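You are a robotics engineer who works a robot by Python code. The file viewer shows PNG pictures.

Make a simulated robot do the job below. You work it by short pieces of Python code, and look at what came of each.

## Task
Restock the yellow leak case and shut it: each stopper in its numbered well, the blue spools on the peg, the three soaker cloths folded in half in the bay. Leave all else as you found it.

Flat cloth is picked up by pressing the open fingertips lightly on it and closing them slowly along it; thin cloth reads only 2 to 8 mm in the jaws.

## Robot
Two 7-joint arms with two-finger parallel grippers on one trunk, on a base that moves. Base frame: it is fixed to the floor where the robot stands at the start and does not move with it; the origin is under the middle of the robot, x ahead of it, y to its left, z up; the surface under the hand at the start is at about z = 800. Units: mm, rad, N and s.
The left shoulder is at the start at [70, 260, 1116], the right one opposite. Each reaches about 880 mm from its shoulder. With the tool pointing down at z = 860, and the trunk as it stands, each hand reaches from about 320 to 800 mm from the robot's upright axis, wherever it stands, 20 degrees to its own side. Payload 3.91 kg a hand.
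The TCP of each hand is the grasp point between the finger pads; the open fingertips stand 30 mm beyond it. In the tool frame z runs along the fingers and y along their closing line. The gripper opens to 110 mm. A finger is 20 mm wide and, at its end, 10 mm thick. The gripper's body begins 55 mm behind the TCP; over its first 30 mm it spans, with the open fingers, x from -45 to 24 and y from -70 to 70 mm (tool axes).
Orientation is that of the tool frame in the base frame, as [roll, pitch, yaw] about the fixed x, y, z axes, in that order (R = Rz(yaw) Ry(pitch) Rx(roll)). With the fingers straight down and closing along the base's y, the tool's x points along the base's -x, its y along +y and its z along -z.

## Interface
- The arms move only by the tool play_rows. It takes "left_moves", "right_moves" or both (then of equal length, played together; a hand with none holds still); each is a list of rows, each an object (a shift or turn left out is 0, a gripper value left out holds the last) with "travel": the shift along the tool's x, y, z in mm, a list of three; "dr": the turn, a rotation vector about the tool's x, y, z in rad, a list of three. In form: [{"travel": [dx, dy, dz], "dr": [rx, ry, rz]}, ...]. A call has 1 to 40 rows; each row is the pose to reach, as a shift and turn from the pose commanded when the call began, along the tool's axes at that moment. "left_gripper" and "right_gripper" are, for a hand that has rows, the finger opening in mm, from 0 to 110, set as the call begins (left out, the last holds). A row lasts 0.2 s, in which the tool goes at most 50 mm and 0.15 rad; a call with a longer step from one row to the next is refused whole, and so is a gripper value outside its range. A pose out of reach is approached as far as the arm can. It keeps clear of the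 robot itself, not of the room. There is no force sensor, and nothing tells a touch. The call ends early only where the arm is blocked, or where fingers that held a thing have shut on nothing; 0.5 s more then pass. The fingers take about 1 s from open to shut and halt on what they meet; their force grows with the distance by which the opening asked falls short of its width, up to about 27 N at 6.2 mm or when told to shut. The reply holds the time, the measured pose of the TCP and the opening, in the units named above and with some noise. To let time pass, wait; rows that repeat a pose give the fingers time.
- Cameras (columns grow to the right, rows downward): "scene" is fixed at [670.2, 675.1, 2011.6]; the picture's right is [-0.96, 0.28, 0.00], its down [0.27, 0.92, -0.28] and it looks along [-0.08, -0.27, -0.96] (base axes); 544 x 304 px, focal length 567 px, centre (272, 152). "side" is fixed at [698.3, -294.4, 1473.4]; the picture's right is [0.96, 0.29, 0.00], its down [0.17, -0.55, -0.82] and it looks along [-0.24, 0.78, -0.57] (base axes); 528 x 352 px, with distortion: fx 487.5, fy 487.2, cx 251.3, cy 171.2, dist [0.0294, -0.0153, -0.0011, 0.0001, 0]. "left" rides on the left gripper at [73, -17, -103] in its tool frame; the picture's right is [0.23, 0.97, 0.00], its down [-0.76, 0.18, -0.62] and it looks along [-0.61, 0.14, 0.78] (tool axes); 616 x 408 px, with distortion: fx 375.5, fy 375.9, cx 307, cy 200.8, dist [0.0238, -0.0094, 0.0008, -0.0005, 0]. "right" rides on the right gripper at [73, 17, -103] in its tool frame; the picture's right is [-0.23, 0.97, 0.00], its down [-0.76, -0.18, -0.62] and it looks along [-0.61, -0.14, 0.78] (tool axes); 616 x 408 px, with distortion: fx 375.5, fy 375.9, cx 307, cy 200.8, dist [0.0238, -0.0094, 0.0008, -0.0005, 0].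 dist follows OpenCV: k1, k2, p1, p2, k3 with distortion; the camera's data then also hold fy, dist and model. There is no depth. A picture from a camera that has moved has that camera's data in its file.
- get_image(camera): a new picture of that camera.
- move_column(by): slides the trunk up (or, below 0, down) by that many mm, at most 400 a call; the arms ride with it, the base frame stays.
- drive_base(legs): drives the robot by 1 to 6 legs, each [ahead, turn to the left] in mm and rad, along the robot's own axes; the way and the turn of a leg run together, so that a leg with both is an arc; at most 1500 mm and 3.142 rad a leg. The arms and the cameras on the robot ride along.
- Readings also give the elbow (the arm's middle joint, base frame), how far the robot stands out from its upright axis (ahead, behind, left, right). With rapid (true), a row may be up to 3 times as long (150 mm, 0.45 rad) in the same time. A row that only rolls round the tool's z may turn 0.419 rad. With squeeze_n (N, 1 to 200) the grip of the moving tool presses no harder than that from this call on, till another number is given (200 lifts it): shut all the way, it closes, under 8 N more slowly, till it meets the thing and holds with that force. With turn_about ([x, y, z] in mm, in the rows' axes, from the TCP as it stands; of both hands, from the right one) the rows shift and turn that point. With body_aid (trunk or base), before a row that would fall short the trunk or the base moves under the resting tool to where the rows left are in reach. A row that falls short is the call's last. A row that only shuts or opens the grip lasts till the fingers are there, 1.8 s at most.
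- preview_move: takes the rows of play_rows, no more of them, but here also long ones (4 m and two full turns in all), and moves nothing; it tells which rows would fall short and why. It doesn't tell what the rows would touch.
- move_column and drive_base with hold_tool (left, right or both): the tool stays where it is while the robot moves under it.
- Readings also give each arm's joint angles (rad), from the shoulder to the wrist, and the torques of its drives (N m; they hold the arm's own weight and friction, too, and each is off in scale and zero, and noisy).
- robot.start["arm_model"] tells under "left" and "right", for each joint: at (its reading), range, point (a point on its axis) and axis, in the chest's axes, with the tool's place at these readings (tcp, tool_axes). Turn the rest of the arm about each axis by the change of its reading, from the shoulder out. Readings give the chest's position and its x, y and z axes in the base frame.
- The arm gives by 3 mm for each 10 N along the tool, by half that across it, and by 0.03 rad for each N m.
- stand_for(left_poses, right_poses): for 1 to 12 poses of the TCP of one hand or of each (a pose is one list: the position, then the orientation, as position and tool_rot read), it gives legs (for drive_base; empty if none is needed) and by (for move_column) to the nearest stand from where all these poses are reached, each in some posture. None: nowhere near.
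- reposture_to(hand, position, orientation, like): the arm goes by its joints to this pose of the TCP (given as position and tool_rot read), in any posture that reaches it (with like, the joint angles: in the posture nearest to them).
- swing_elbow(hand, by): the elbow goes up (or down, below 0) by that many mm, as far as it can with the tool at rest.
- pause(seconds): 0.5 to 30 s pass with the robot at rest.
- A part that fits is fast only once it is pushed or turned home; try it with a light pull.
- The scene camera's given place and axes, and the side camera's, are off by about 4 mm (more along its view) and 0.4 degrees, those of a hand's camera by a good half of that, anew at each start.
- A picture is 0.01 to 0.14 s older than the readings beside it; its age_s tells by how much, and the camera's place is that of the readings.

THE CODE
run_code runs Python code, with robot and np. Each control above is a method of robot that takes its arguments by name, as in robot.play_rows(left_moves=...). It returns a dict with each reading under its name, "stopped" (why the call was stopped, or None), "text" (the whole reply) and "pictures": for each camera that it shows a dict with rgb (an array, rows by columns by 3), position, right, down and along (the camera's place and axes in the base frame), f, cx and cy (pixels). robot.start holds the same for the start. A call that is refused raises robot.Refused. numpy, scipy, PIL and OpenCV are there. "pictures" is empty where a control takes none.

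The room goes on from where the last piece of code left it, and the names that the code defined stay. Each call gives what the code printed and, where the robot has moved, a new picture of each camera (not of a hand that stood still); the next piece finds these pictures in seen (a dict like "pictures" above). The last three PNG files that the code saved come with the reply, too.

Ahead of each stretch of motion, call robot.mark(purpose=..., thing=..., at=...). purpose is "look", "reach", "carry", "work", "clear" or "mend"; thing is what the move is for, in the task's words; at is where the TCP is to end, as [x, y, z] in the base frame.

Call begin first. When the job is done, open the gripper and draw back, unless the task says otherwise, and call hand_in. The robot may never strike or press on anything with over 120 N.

Request:
begin()

```text
The code runs in /workdir/runs/start0.
clock: 0.0
left_position: [376.2, 504.3, 1088.6]
left_tool_rot: [-3.14, 0.0, -3.142]
left_finger_gap: 110.0
left_joint angles: [-0.091, 2.36, 0.113, 1.965, -1.192, 0.707, 2.192]
left_joint torques: [7.1, 13.28, 5.25, -4.01, -0.11, 0.16, 0.1]
left_elbow: [125.0, 524.0, 1383.0]
right_position: [456.8, 21.7, 1086.8]
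right_tool_rot: [-3.14, 0.0, 3.138]
right_finger_gap: 110.0
right_joint angles: [2.595, -0.157, -2.285, 1.674, -0.529, 0.916, -2.747]
right_joint torques: [15.3, 8.57, 5.04, -8.67, 0.21, 0.15, 0.24]
right_elbow: [280.0, -178.0, 1422.0]
trunk travel left (down, up): [-626.0, 314.0]
robot x, y, heading: [-0.9, -2.3, -0.0]
stands out: [510.0, 280.0, 600.0, 320.0]
chest position: [0.1, 0.3, 1116.1]
chest axes: [[1.0, 0.0, -0.0001], [0.0, 1.0, -0.0002], [0.0001, 0.0002, 1.0]]
at 0 s; pictures: scene, right, left, side
```

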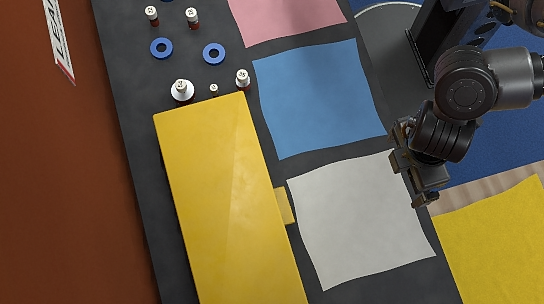

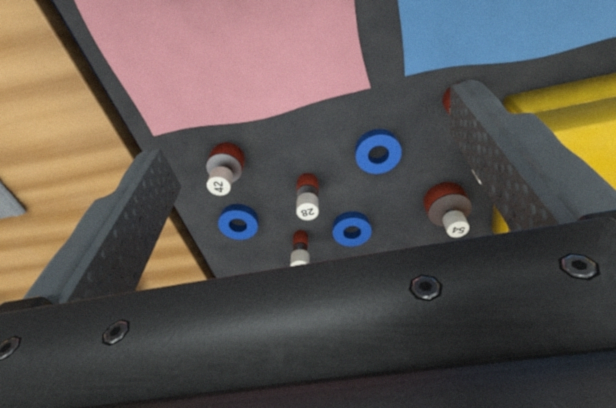

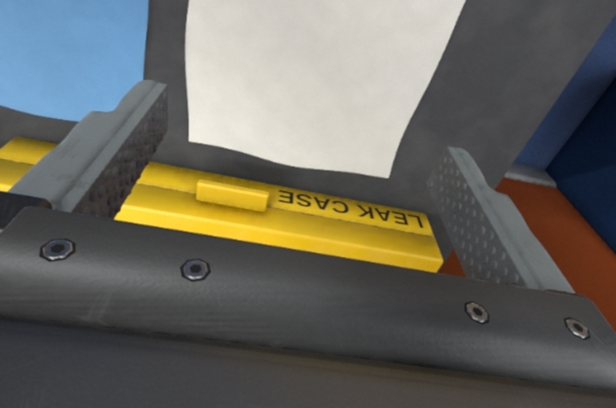

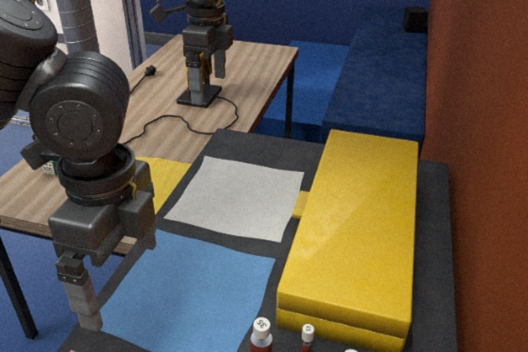

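```python
import numpy as np, cv2, json
from PIL import Image
print(robot.start.keys())
for k,v in robot.start.items():
    if k not in('pictures','text'): print(k, v)
for c,p in robot.start['pictures'].items():
    print(c,{k:(v if k!='rgb' else v.shape) for k,v in p.items()})
def up(p,name,s=3,box=None):
    im=p['rgb'] if isinstance(p,dict) else p
    if box: im=im[box[1]:box[3],box[0]:box[2]]
    im=cv2.resize(np.ascontiguousarray(im),None,fx=s,fy=s,interpolation=cv2.INTER_CUBIC)
    Image.fromarray(im).save(name)
P0=robot.start['pictures']
up(P0['scene'],'scene.png');up(P0['side'],'side.png');up(P0['right'],'right.png',2.5)
```

```text
dict_keys(['stopped', 'text', 'clock', 'left_position', 'left_tool_rot', 'left_finger_gap', 'left_joint angles', 'left_joint torques', 'left_elbow', 'right_position', 'right_tool_rot', 'right_finger_gap', 'right_joint angles', 'right_joint torques', 'right_elbow', 'trunk travel left (down, up)', 'robot x, y, heading', 'stands out', 'chest position', 'chest axes', 'pictures', 'arm_model'])
stopped None
clock 0.0
left_position [376.2, 504.3, 1088.6]
left_tool_rot [-3.14, 0.0, -3.142]
left_finger_gap 110.0
left_joint angles [-0.091, 2.36, 0.113, 1.965, -1.192, 0.707, 2.192]
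left_joint torques [7.1, 13.28, 5.25, -4.01, -0.11, 0.16, 0.1]
left_elbow [125.0, 524.0, 1383.0]
right_position [456.8, 21.7, 1086.8]
right_tool_rot [-3.14, 0.0, 3.138]
right_finger_gap 110.0
right_joint angles [2.595, -0.157, -2.285, 1.674, -0.529, 0.916, -2.747]
right_joint torques [15.3, 8.57, 5.04, -8.67, 0.21, 0.15, 0.24]
right_elbow [280.0, -178.0, 1422.0]
trunk travel left (down, up) [-626.0, 314.0]
robot x, y, heading [-0.9, -2.3, -0.0]
stands out [510.0, 280.0, 600.0, 320.0]
chest position [0.1, 0.3, 1116.1]
chest axes [[1.0, 0.0, -0.0001], [0.0, 1.0, -0.0002], [0.0001, 0.0002, 1.0]]
arm_model {'left': {'at': [-0.09093, 2.35916, 0.11362, 1.96524, -1.19136, 0.70651, 2.19178], 'range': [[-1.15192, 2.96706], [-0.40143, 2.56563], [-2.56563, 2.56563], [0.03491, 2.51327], [-1.46608, 1.46608], [-2.00713, 2.00713], [-3.00197, 3.00197]], 'point': [[69.9, 187.5, 0.1], [69.9, 259.9, 0.1], [77.2, 339.9, 80.3], [125.1, 524.1, 267.1], [346.7, 463.2, 222.0], [375.9, 504.1, 162.9], [375.9, 504.0, 107.9]], 'axis': [[0.0, -1.0, -0.0002], [0.9959, 0.0, -0.0907], [-0.0644, -0.7048, -0.7065], [0.0493, 0.7048, -0.7077], [-0.4424, -0.6198, -0.6482], [-0.8135, 0.5816, -0.001], [0.0, 0.0016, 1.0]], 'slides': [False, False, False, False, False, False, False], 'tcp': [375.9, 503.8, -27.1], 'tool_axes': [[-1.0, -0.0003, 0.0], [-0.0003, 1.0, -0.0016], [0.0, -0.0016, -1.0]]}, 'right': {'at': [2.59461, -0.15743, -2.28376, 1.67412, -0.52831, 0.91647, -2.74715], 'range': [[-1.15192, 2.96706], [-0.40143, 2.56563], [-2.56563, 2.56563], [0.03491, 2.51327], [-1.46608, 1.46608], [-2.00713, 2.00713], [-3.00197, 3.00197]], 'point': [[69.9, -188.1, 0.0], [69.9, -260.4, 0.0], [128.2, -242.7, 95.8], [279.6, -178.0, 305.6], [399.5, -2.1, 208.1], [456.4, 21.3, 160.9], [456.4, 21.3, 105.9]], 'axis': [[0.0,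 -1.0, -0.0002], [0.8541, 0.0001, -0.5201], [0.5136, 0.1565, 0.8436], [-0.6993, 0.646, 0.306], [0.5622, 0.2327, 0.7936], [-0.3815, 0.9244, -0.0009], [0.0005, -0.0008, -1.0]], 'slides': [False, False, False, False, False, False, False], 'tcp': [456.5, 21.2, -29.1], 'tool_axes': [[-1.0, 0.0031, -0.0005], [0.0031, 1.0, -0.0008], [0.0005, -0.0008, -1.0]]}}
scene {'position': array([ 670.2,  675.1, 2011.6]), 'right': array([-0.9596,  0.2813,  0.    ]), 'down': array([ 0.27  ,  0.9213, -0.2798]), 'along': array([-0.0787, -0.2685, -0.96  ]), 'f': 567.3, 'cx': 272.0, 'cy': 152.0, 'age_s': 0.036, 'rgb': (304, 544, 3)}
right {'position': array([ 384.6,   38.9, 1189.7]), 'right': array([ 0.2313,  0.9728, -0.0016]), 'down': array([ 0.7609, -0.1798,  0.6234]), 'along': array([ 0.6062, -0.1454, -0.7819]), 'f': 375.5, 'cx': 307.0, 'cy': 200.8, 'fy': 375.9, 'dist': array([ 0.0238, -0.0094,  0.0008, -0.0005,  0.    ]), 'model': 'radial', 'age_s': 0.04, 'rgb': (408, 616, 3)}
left {'position': array([ 303.9,  487. , 1191.4]), 'right': array([-0.2263,  0.9741, -0.0024]), 'down': array([0.7622, 0.1786, 0.6222]), 'along': array([ 0.6065,  0.139 , -0.7829]), 'f': 375.5, 'cx': 307.0, 'cy': 200.8, 'fy': 375.9, 'dist': array([ 0.0238, -0.0094,  0.0008, -0.0005,  0.    ]), 'model': 'radial', 'age_s': 0.034, 'rgb': (408, 616, 3)}
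side {'position': array([ 698.3, -294.4, 1473.4]), 'right': array([0.9569, 0.2905, 0.    ]), 'down': array([ 0.167 , -0.5502, -0.8181]), 'along': array([-0.2377,  0.7829, -0.575 ]), 'f': 487.5, 'cx': 251.3, 'cy': 171.2, 'fy': 487.2, 'dist': array([ 0.0294, -0.0153, -0.0011,  0.0001,  0.    ]), 'model': 'radial', 'age_s': 0.027, 'rgb': (352, 528, 3)}
at 0 s; pictures: scene.png, side.png, right.png
```

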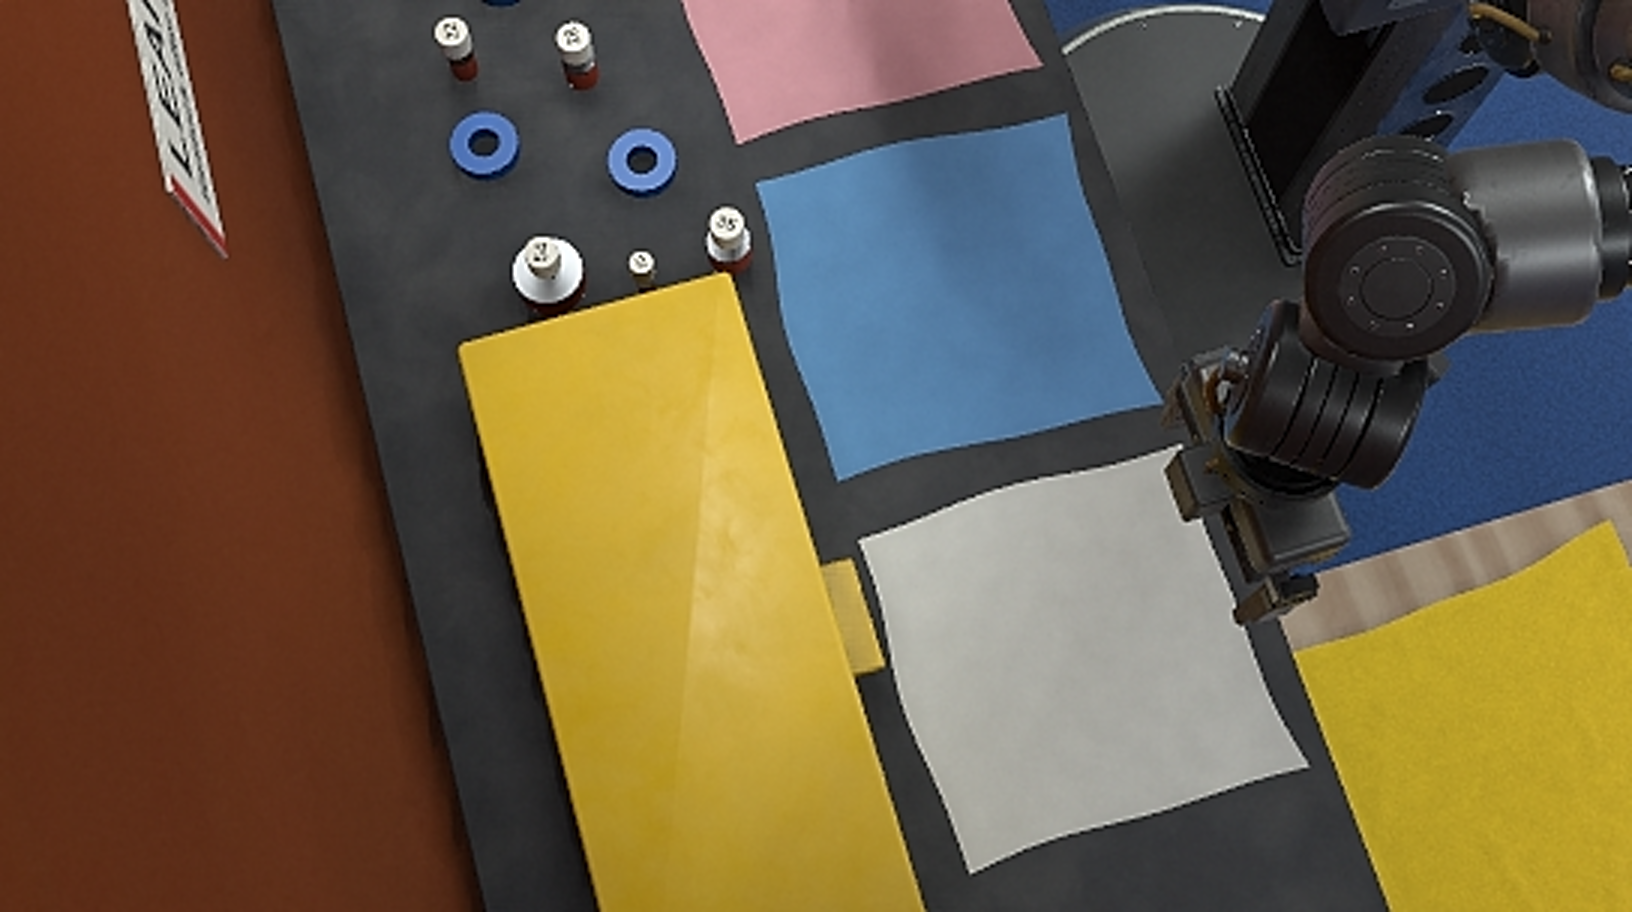

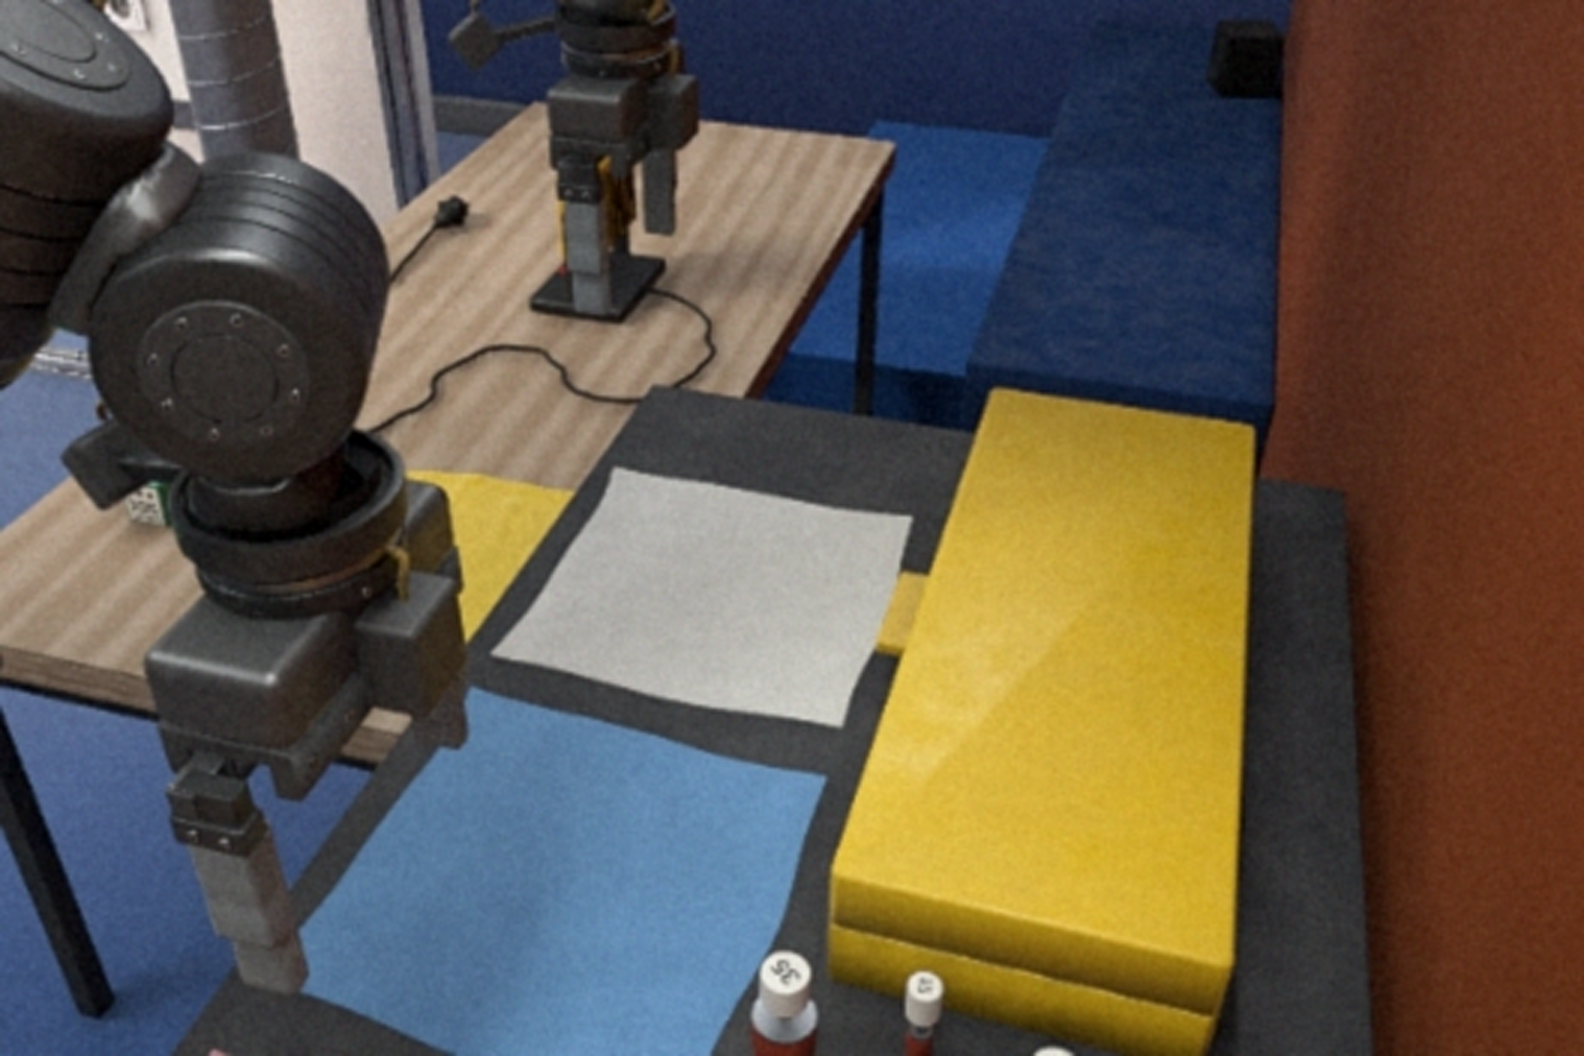

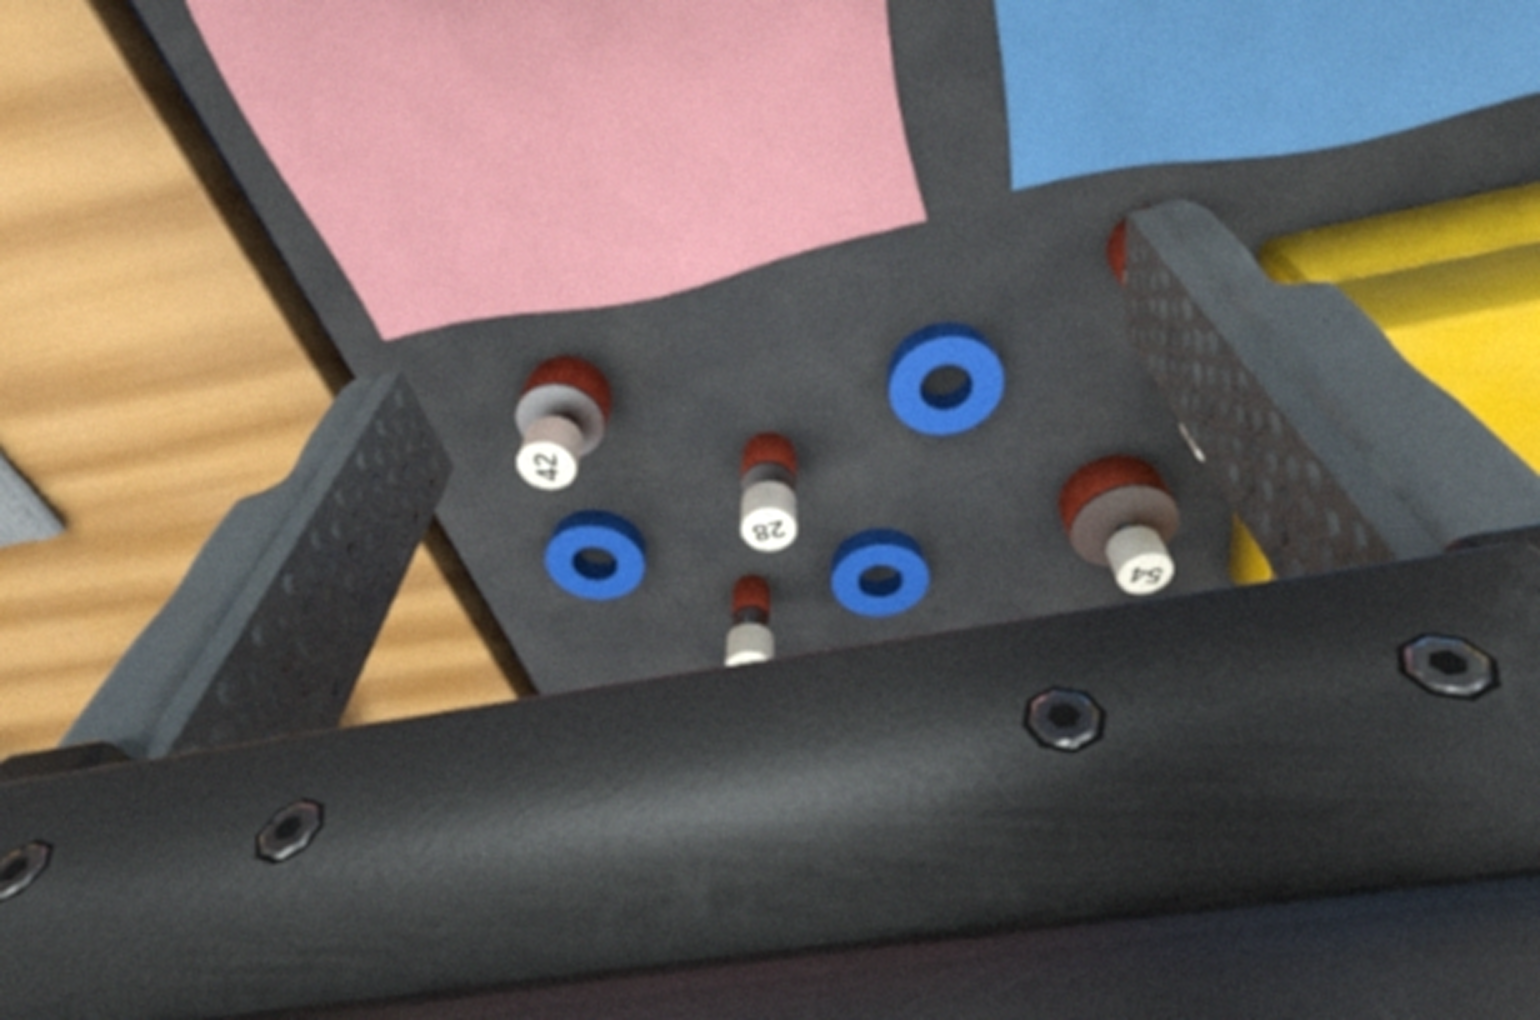

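```python
from scipy.spatial.transform import Rotation as Rot
np.set_printoptions(precision=1,suppress=True,linewidth=160)
def Kd(p):
    K=np.array([[p['f'],0,p['cx']],[0,p.get('fy',p['f']),p['cy']],[0,0,1.]])
    return K,np.array(p.get('dist',np.zeros(5)),float)
def Rc(p):
    M=np.array([p['right'],p['down'],p['along']],float).T
    u,s,vt=np.linalg.svd(M); return u@vt
def ray(p,uv):
    K,d=Kd(p)
    x=cv2.undistortPoints(np.array([[uv]],float),K,d)[0,0]
    v=Rc(p)@np.array([x[0],x[1],1]); return np.array(p['position'],float),v/np.linalg.norm(v)
def onz(p,uv,z):
    o,v=ray(p,uv); return o+v*(z-o[2])/v[2]
def proj(p,X):
    K,d=Kd(p); X=np.atleast_2d(np.array(X,float))
    Xc=(X-p['position'])@Rc(p)
    uv,_=cv2.projectPoints(Xc,np.zeros(3),np.zeros(3),K,d); return uv[:,0].squeeze()
def tri(*obs):
    A=np.zeros((3,3));b=np.zeros(3);rs=[]
    for p,uv in obs:
        o,v=ray(p,uv);M=np.eye(3)-np.outer(v,v);A+=M;b+=M@o;rs.append((o,M))
    X=np.linalg.solve(A,b); return X,np.array([np.linalg.norm(M@(X-o)) for o,M in rs])
def S(u,v,s=3,o=(0,0)): return ((u+.5)/s-.5+o[0],(v+.5)/s-.5+o[1])
sc,sd,rr,ll=P0['scene'],P0['side'],P0['right'],P0['left']
print('white FR',tri((sc,S(860,541)),(sd,S(843,725)),(ll,(189,141))))
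print('white FL',tri((sc,S(971,874)),(sd,S(912,517)),(ll,(390,178))))
print('white NL',tri((sc,S(1309,767)),(sd,S(614,467))))
print('white NR',tri((sc,S(1181,445)),(sd,S(493,655))))
print('blue FL',tri((sc,S(839,481)),(sd,S(826,776))))
print('blue FR',tri((sc,S(756,183)),(rr,S(1013,190,2.5))))
print('pink FL',tri((sc,S(738,144)),(rr,S(927,220,2.5))))
print('case top near right',tri((sc,S(729,272)),(sd,S(835,868))))
print('case top far right',tri((sc,S(459,347)),(sd,S(1232,966))))
print('tab R',tri((sc,S(851,559)),(sd,S(876,648))))
print('tab L',tri((sc,S(886,666)),(sd,S(902,572))))
print('35',tri((sc,S(727,222)),(sd,S(785,969))))
print('15',tri((sc,S(641,263)),(sd,S(924,985))))
print('54',tri((sc,S(541,251)),(rr,S(1145,573,2.5))))
print('28',tri((sc,S(574,36)),(rr,S(769,529,2.5))))
print('spoolA',tri((sc,S(642,159)),(rr,S(946,386,2.5))))
print('spoolB',tri((sc,S(484,143)),(rr,S(880,580,2.5))))
up(ll,'left.png',2.5)
```

```text
white FR (array([552.2, 403.7, 801. ]), array([7.1, 5.2, 3.4]))
white FL (array([547.3, 652.7, 800.6]), array([6.2, 6. , 2.2]))
white NL (array([295.7, 650.4, 801.9]), array([7.1, 7.1]))
white NR (array([302.2, 401.8, 801.7]), array([6.9, 6.9]))
blue FL (array([554.1, 357.7, 800.1]), array([6.4, 6.4]))
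blue FR (array([552.4, 105.9, 790.3]), array([0.9, 0.9]))
pink FL (array([557.1,  68.7, 789.2]), array([0.5, 0.5]))
case top near right (array([593.9, 210.8, 887.2]), array([5.6, 5.6]))
case top far right (array([792. , 211.5, 883. ]), array([4.8, 4.8]))
tab R (array([567.5, 428.1, 853. ]), array([5.9, 5.9]))
tab L (array([566.8, 507.4, 857.4]), array([5.3, 5.3]))
35 (array([582.3, 161.7, 861.8]), array([6.5, 6.5]))
15 (array([650.9, 174.7, 859.3]), array([6.6, 6.6]))
54 (array([725.8, 143.6, 856.5]), array([0.7, 0.7]))
28 (array([659.9, -25.3, 852.4]), array([2.1, 2.1]))
spoolA (array([634.1,  66.5, 803.3]), array([0.2, 0.2]))
spoolB (array([749.9,  17.2, 804.4]), array([2.1, 2.1]))
at 0 s; pictures: left.png
```

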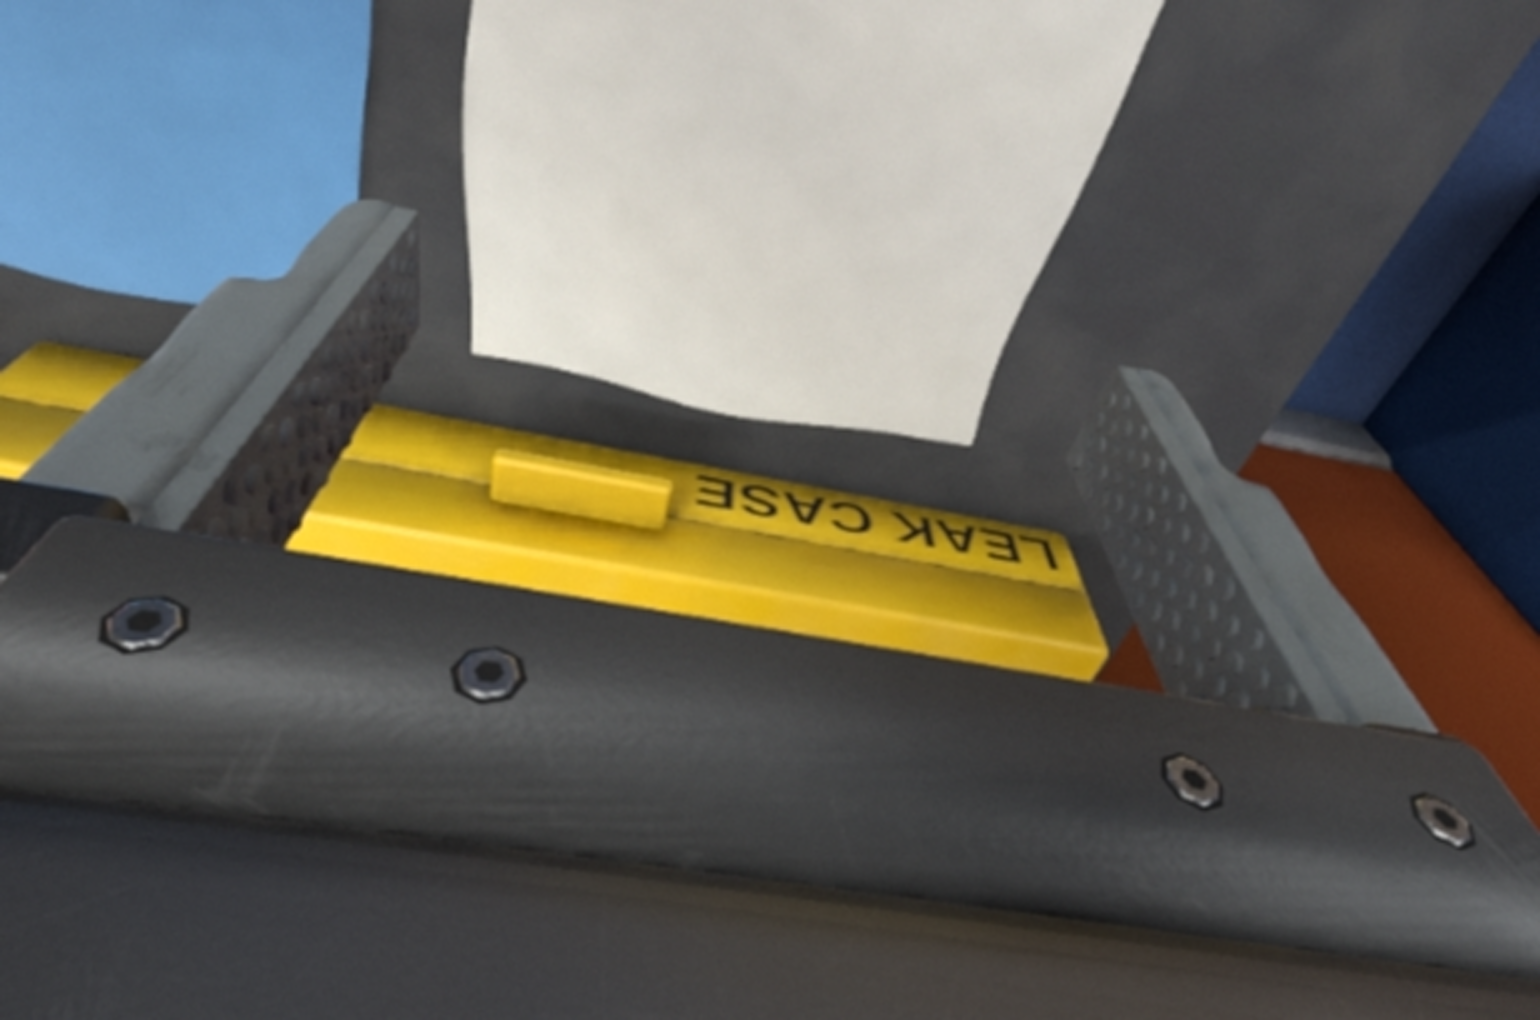

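```python
def grab(cam,n=4):
    ps=[]
    for i in range(n):
        r=robot.get_image(camera=cam); ps.append(r['pictures'][cam])
    p=dict(ps[-1]); p['rgb']=np.clip(np.mean([q['rgb'].astype(float) for q in ps],0)+.5,0,255).astype(np.uint8)
    for k in('position','right','down','along'): p[k]=np.mean([q[k] for q in ps],0)
    return p
A0={c:grab(c,8) for c in('scene','side','left','right')}
for c in A0: print(c,A0[c]['position'],A0[c]['along']*1000)
def plane_view(p,origin,ex,ey,w,h,res=1.0):
    xs,ys=np.meshgrid(np.arange(0,w,res),np.arange(0,h,res))
    X=np.array(origin)+xs[...,None]*np.array(ex)+ys[...,None]*np.array(ey)
    uv=proj(p,X.reshape(-1,3)).reshape(*xs.shape,2).astype(np.float32)
    return cv2.remap(p['rgb'],uv[...,0],uv[...,1],cv2.INTER_CUBIC)
print(onz(sc,S(272,0),800),onz(sc,S(485,910),800),onz(sd,S(1345,493),800),onz(sd,S(1372,1050),800),onz(sd,S(654,388),800))
print(onz(sc,S(1046,10),800),onz(sc,S(1390,910),800))
im=plane_view(A0['scene'],[900,500,1400],[0,-1,0],[0,0,-1],900,600,0.75)
Image.fromarray(im).save('sign.png')
up(A0['scene'],'a.png',8,(30,0,130,100))
up(A0['scene'],'b.png',6,(130,0,290,140))
```

```text
scene [ 670.2  675.1 2011.6] [ -78.7 -268.5 -960. ]
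side [ 698.3 -294.4 1473.4] [-237.7  782.9 -575. ]
left [ 303.9  487.  1191.4] [ 606.5  139.  -782.9]
right [ 384.6   38.9 1189.7] [ 606.2 -145.4 -781.9]
[ 883.9 -154.6  800. ] [881.4 583.6 800. ] [870.8 790.9 800. ] [871.2 248.9 800. ] [273.4 788.1 800. ]
[289.2  29.2 800. ] [283.8 758.7 800. ]
at 0 s; pictures: sign.png, a.png, b.png
```

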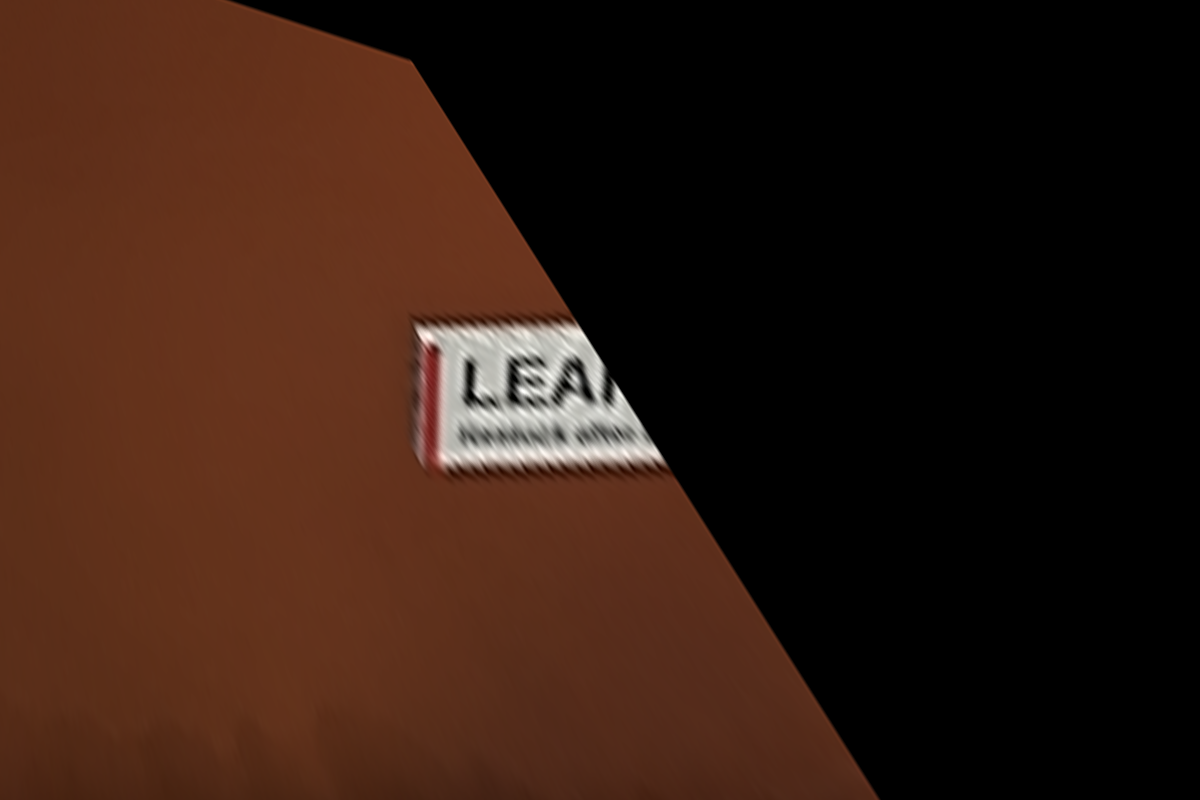

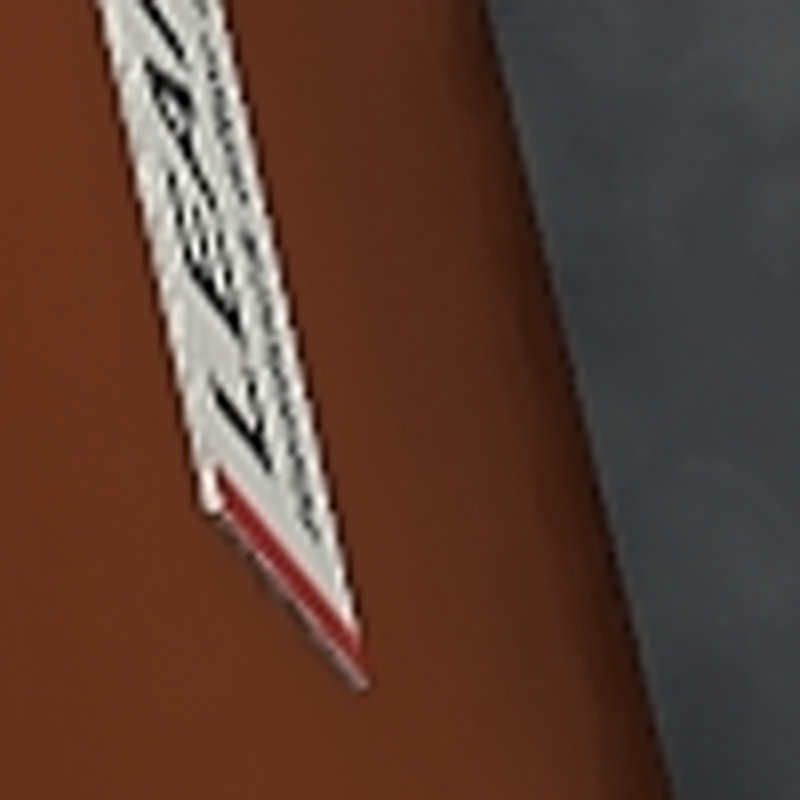

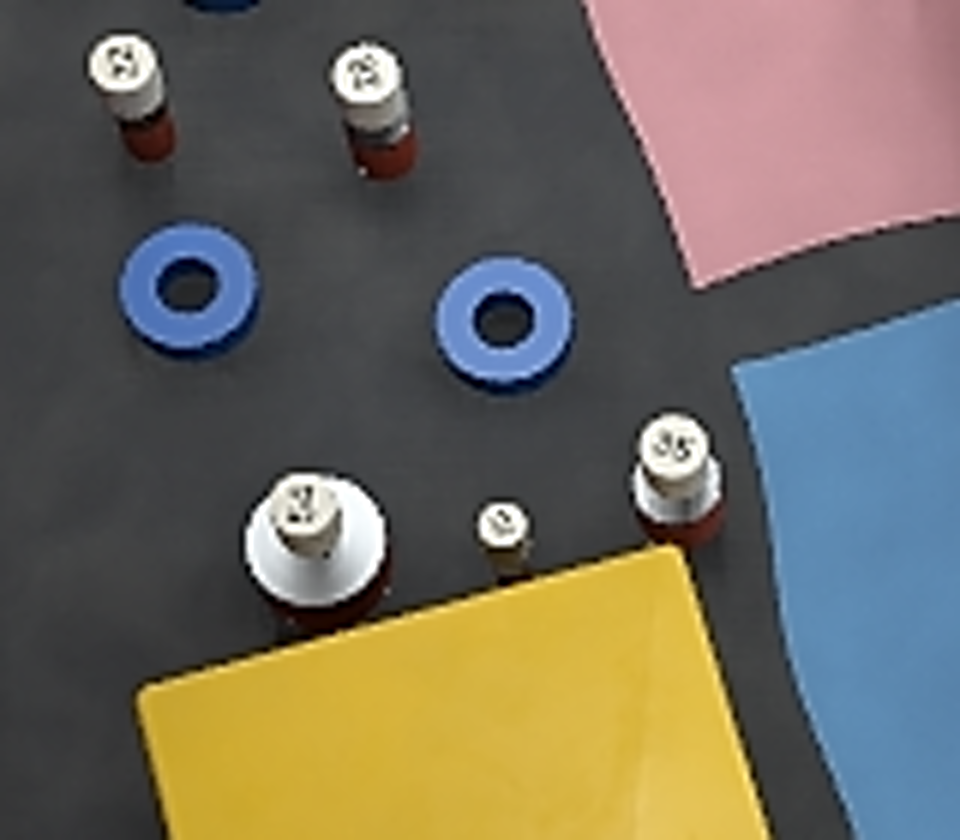

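```python
up(A0['side'],'a.png',7,(240,230,440,352))
up(A0['left'],'b.png',5,(170,125,460,290))
up(A0['scene'],'c.png',6,(140,100,330,304))
```

```text
at 0 s; pictures: a.png, b.png, c.png
```

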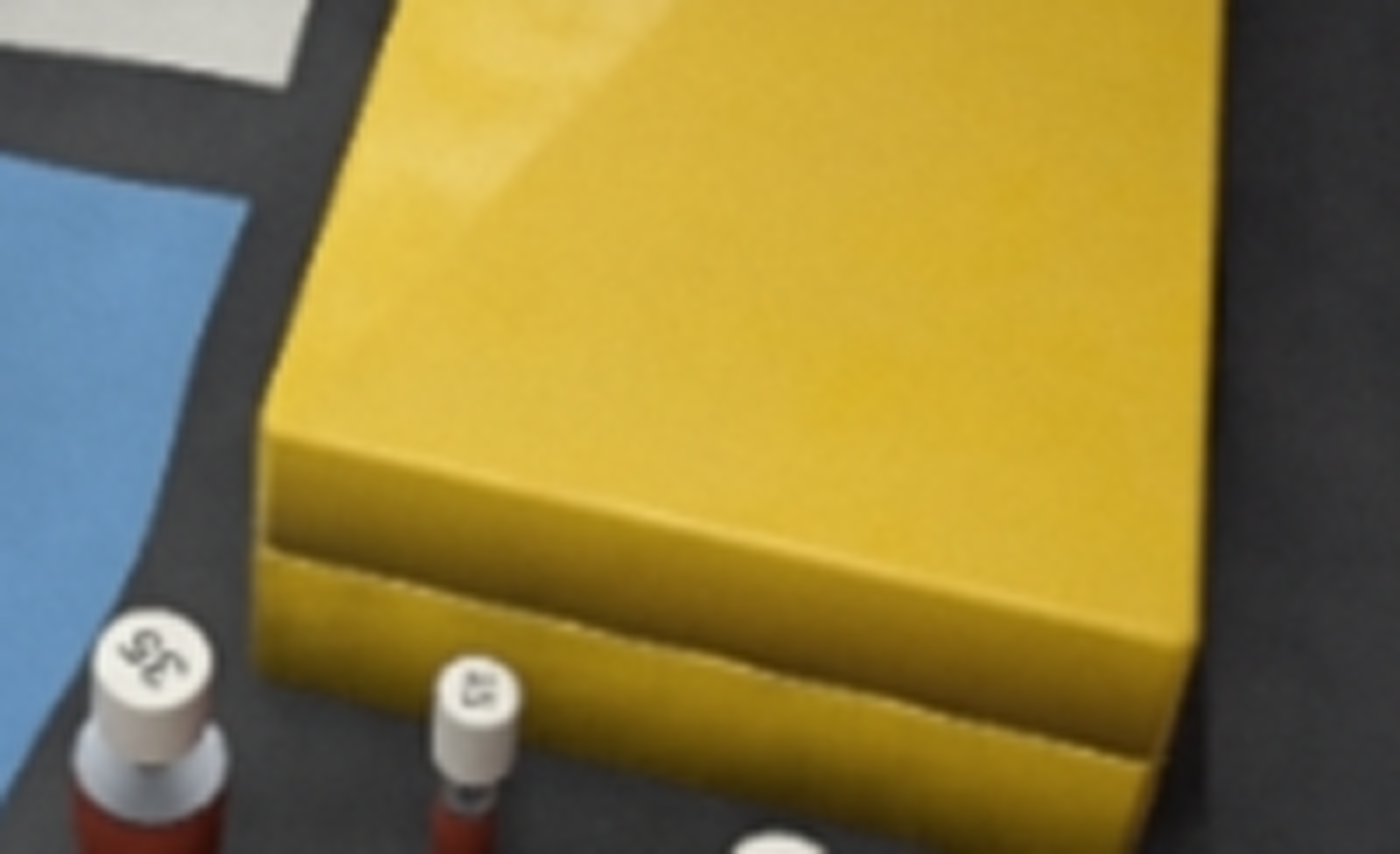

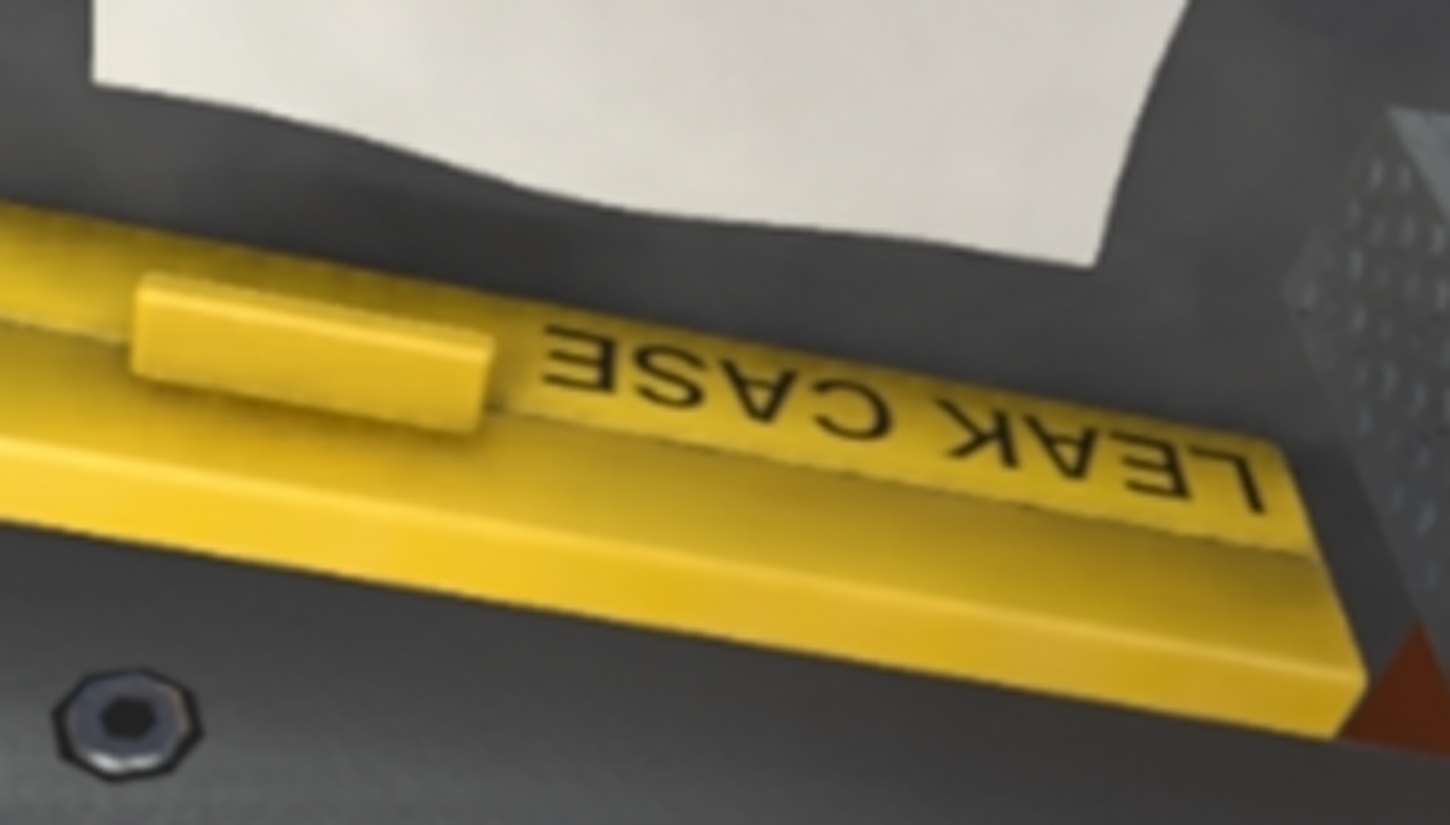

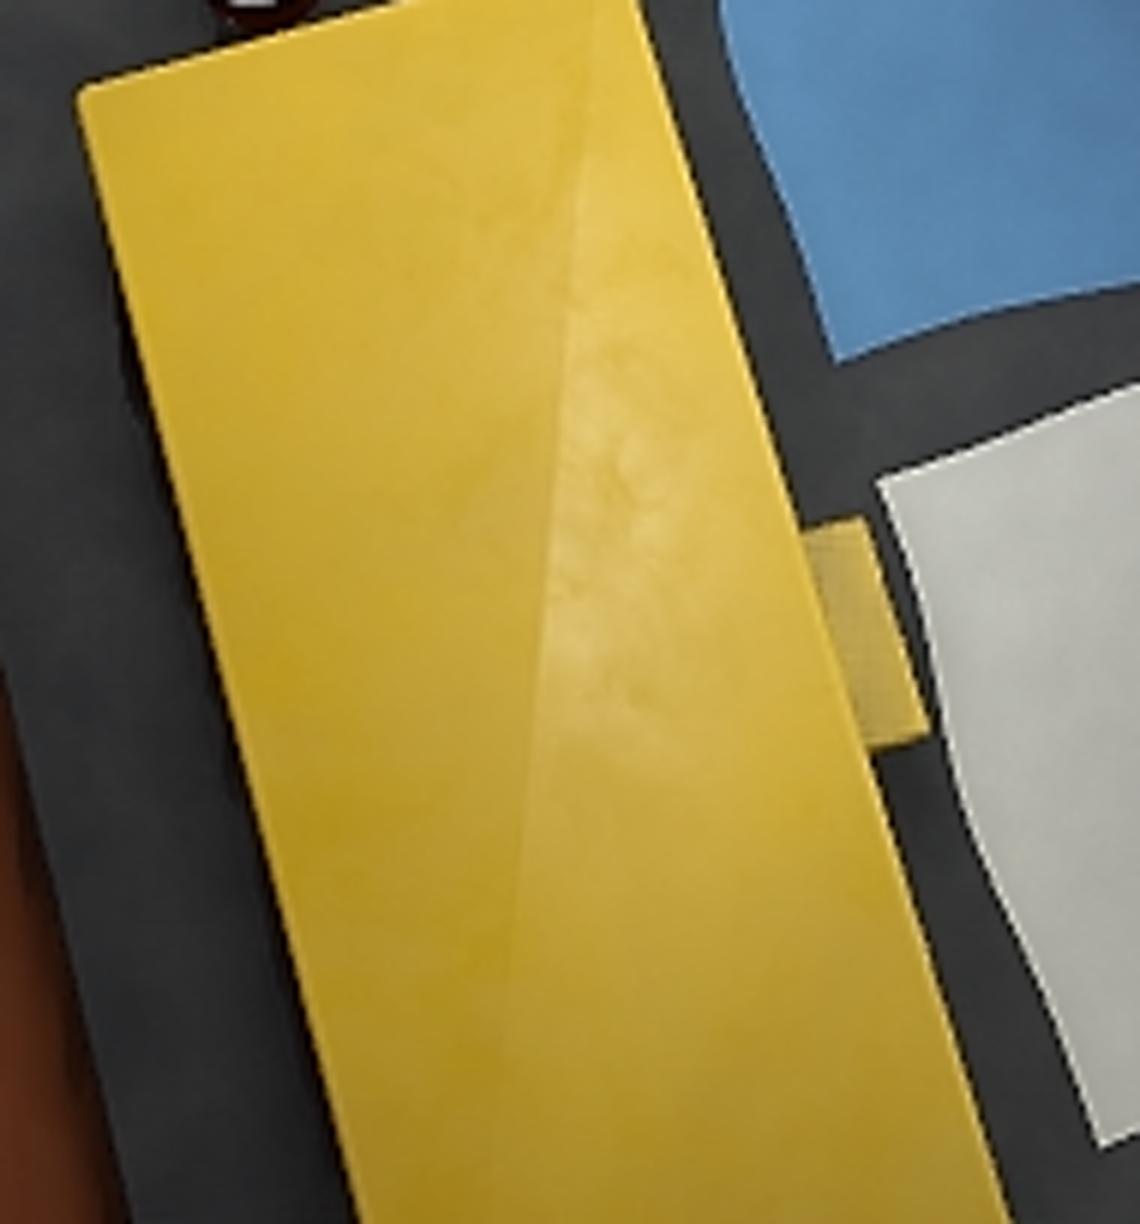

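```python
from scipy.optimize import least_squares
def adj(p,d):
    # d: 3 shift, 3 rot (rad) in camera's axes
    q=dict(p);R=Rc(p);R2=R@Rot.from_rotvec(d[3:6]).as_matrix()
    q['position']=np.array(p['position'])+R@d[:3];q['right'],q['down'],q['along']=R2.T;return q
sa=lambda u,v:S(u,v,7,(240,230)); lb=lambda u,v:S(u,v,5,(170,125)); scc=lambda u,v:S(u,v,6,(140,100)); sb=lambda u,v:S(u,v,6,(130,0)); r25=lambda u,v:S(u,v,2.5)
OB={
'wFR':[('scene',scc(877,483)),('side',sa(287,90)),('left',lb(92,82))],
'wFL':[('scene',scc(1101,1149)),('side',S(912,517)),('left',lb(1096,268))],
'wNL':[('scene',S(1309,767)),('side',S(614,467))],
'wNR':[('scene',S(1181,445)),('side',S(493,655))],
'bFL':[('scene',scc(837,363)),('side',sa(250,201))],
'bFR':[('scene',sb(733,368)),('right',r25(1013,190))],
'pFL':[('scene',sb(697,290)),('right',r25(927,220))],
's35':[('scene',sb(674,446)),('side',sa(153,657))],
's15':[('scene',sb(503,523)),('side',sa(477,690))],
's54':[('scene',sb(303,503)),('right',r25(1145,573))],
's28':[('scene',sb(367,73)),('right',r25(769,529))],
'spA':[('scene',sb(504,319)),('right',r25(946,386))],
'spB':[('scene',sb(188,285)),('right',r25(880,580))],
'cTNR':[('scene',sb(681,542)),('side',sa(260,422))],
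'cTFR':[('scene',sb(134,691)),('side',sa(1199,645))],
'cTNL':[('side',S(990,389)),('left',lb(1368,682))],
'cTFL':[('side',S(1256,426))],
'cSNR':[('side',sa(259,545))],
'cSFR':[('side',sa(1162,768))],
'cSNL':[('left',lb(1316,560))],
'cBNL':[('left',lb(1278,440))],
'cBNR':[('side',sa(254,678)),('right',r25(1258,245))],
'tFR':[('scene',scc(864,515)),('left',lb(139,296)),('side',S(876,645))],
'tFL':[('scene',scc(931,735)),('left',lb(494,356)),('side',S(902,572))],
'tBR':[('left',lb(131,373))],'tBL':[('left',lb(477,433))],
}
cams=['scene','side','left','right']
free=['wFR','wFL','wNL','wNR','bFL','bFR','pFL','s35','s15','s54','s28','spA','spB']
x0=[np.zeros(24)]+[tri(*[(A0[c],uv) for c,uv in OB[k]])[0] for k in free]+[np.array([590,210,0,200,520,798,842,885,26,80,855,862.])]
x0=np.concatenate(x0)
def model(x):
    pts={k:x[24+3*i:27+3*i] for i,k in enumerate(free)}
    cx,cy,yaw,D,W,z0,zs,zt,td,tw,tz,zs2=x[-12:]
    ex=np.array([np.cos(yaw),np.sin(yaw),0]);ey=np.array([-np.sin(yaw),np.cos(yaw),0]);o=np.array([cx,cy,0]);Z=np.array([0,0,1.])
    f=lambda a,b,c:o+a*ex+b*ey+c*Z
    pts.update(cTNR=f(0,0,zt),cTFR=f(D,0,zt),cTNL=f(0,W,zt),cTFL=f(D,W,zt),cSNR=f(0,0,zs),cSFR=f(D,0,zs),cSNL=f(0,W,zs),cBNL=f(0,W,z0),cBNR=f(0,0,z0),
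      tFR=f(-td,W/2-tw/2,tz),tFL=f(-td,W/2+tw/2,tz),tBR=f(0,W/2-tw/2,tz),tBL=f(0,W/2+tw/2,tz))
    return pts
def res(x):
    C={c:adj(A0[c],x[6*i:6*i+6]) for i,c in enumerate(cams)};pts=model(x);r=[]
    for k,ob in OB.items():
        for c,uv in ob: r+=list((proj(C[c],pts[k])-uv)/(0.8 if k[0] in 'ct' else 0.4))
    for i,c in enumerate(cams):
        s=1 if i<2 else .55
        r+=list(x[6*i:6*i+6]/(s*np.array([3,3,6,.005,.005,.005])))
    z0=x[-7]
    for k in free[:7]: r.append((pts[k][2]-z0-1.5)/1)
    r.append((z0-800)/5); r.append(x[-1]-860)
    r.append((pts['spA'][2]-pts['spB'][2])/.3)
    return np.array(r)
sol=least_squares(res,x0,loss='soft_l1')
x=sol.x;print(sol.cost)
np.set_printoptions(precision=2)
for i,c in enumerate(cams):print(c,x[6*i:6*i+3],np.degrees(x[6*i+3:6*i+6]))
for k,v in model(x).items():print(k,v,[np.round(proj(adj(A0[c],x[6*cams.index(c):][:6]),v)-uv,1) for c,uv in OB[k]])
print(x[-12:],np.degrees(x[-10]))
CAL={c:x[6*i:6*i+6].copy() for i,c in enumerate(cams)}
```

```text
11.838430928953274
scene [-0.01 -0.97 -0.1 ] [0.27 0.23 0.2 ]
side [0.89 1.06 0.29] [-0.14  0.26 -0.02]
left [ 0.07  0.92 -1.57] [-0.1   0.05 -0.08]
right [ 0.03 -0.96  0.12] [ 0.07  0.01 -0.05]
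wFR [553.23 399.71 800.41] [array([-0.1, -0.6]), array([-0.2, -0. ]), array([0.2, 0.2])]
wFL [548.57 650.09 800.97] [array([-0. ,  0.1]), array([ 0.1, -0.1]), array([-0.1, -0.1])]
wNL [296.54 648.11 800.88] [array([ 0.1, -0.1]), array([0.2, 0. ])]
wNR [301.99 399.51 801.11] [array([-0. ,  0.1]), array([-0.1,  0.1])]
bFL [554.54 353.7  801.16] [array([-0. ,  0.1]), array([-0.1,  0.1])]
bFR [545.76 104.77 800.79] [array([0.1, 0. ]), array([-0. ,  0.1])]
pFL [550.24  68.37 800.79] [array([ 0., -0.]), array([0., 0.])]
s35 [581.56 157.64 862.47] [array([ 0.1, -0. ]), array([0.1, 0. ])]
s15 [649.67 169.4  862.65] [array([ 0.1, -0. ]), array([0.1, 0. ])]
s54 [717.69 141.26 862.85] [array([0.1, 0. ]), array([-0.,  0.])]
s28 [651.94 -24.65 861.72] [array([-0.1, -0.1]), array([ 0.1, -0.1])]
spA [626.09  65.83 813.46] [array([0.3, 0.1]), array([-0. ,  0.1])]
spB [740.68  16.56 813.48] [array([-0.1,  0. ]), array([-0. , -0.1])]
cTNR [592.69 205.89 887.23] [array([-0.5,  0.4]), array([0.4, 0.2])]
cTFR [791.74 205.8  887.23] [array([-0.3,  0.5]), array([-0. , -0.4])]
cTNL [592.92 720.2  887.23] [array([ 0.9, -0.4]), array([ 0.1, -0.1])]
cTFL [791.97 720.11 887.23] [array([-0.3,  0.1])]
cSNR [592.69 205.89 845.69] [array([-0.3,  0.2])]
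cSFR [791.74 205.8  845.69] [array([ 0. , -0.1])]
cSNL [592.92 720.2  845.69] [array([ 1.2, -0.2])]
cBNL [592.92 720.2  799.4 ] [array([-0. ,  0.3])]
cBNR [592.69 205.89 799.4 ] [array([-0.5, -0.3]), array([ 0. , -2.1])]
tFR [568.07 423.26 856.54] [array([-0.7,  0.1]), array([-0.6, -1.3]), array([0.1, 0.1])]
tFL [568.11 502.85 856.54] [array([-0.6, -0.2]), array([-0.2, -0.1]), array([-0. ,  0.5])]
tBR [592.79 423.25 856.54] [array([-0.1,  0.4])]
tBL [592.83 502.84 856.54] [array([-0.2,  0.7])]
[592.69 205.89  -0.   199.05 514.3  799.4  845.69 887.23  24.72  79.59 856.54 860.  ] -0.025965901402687206
at 0 s; pictures: none, as the robot has not moved
```

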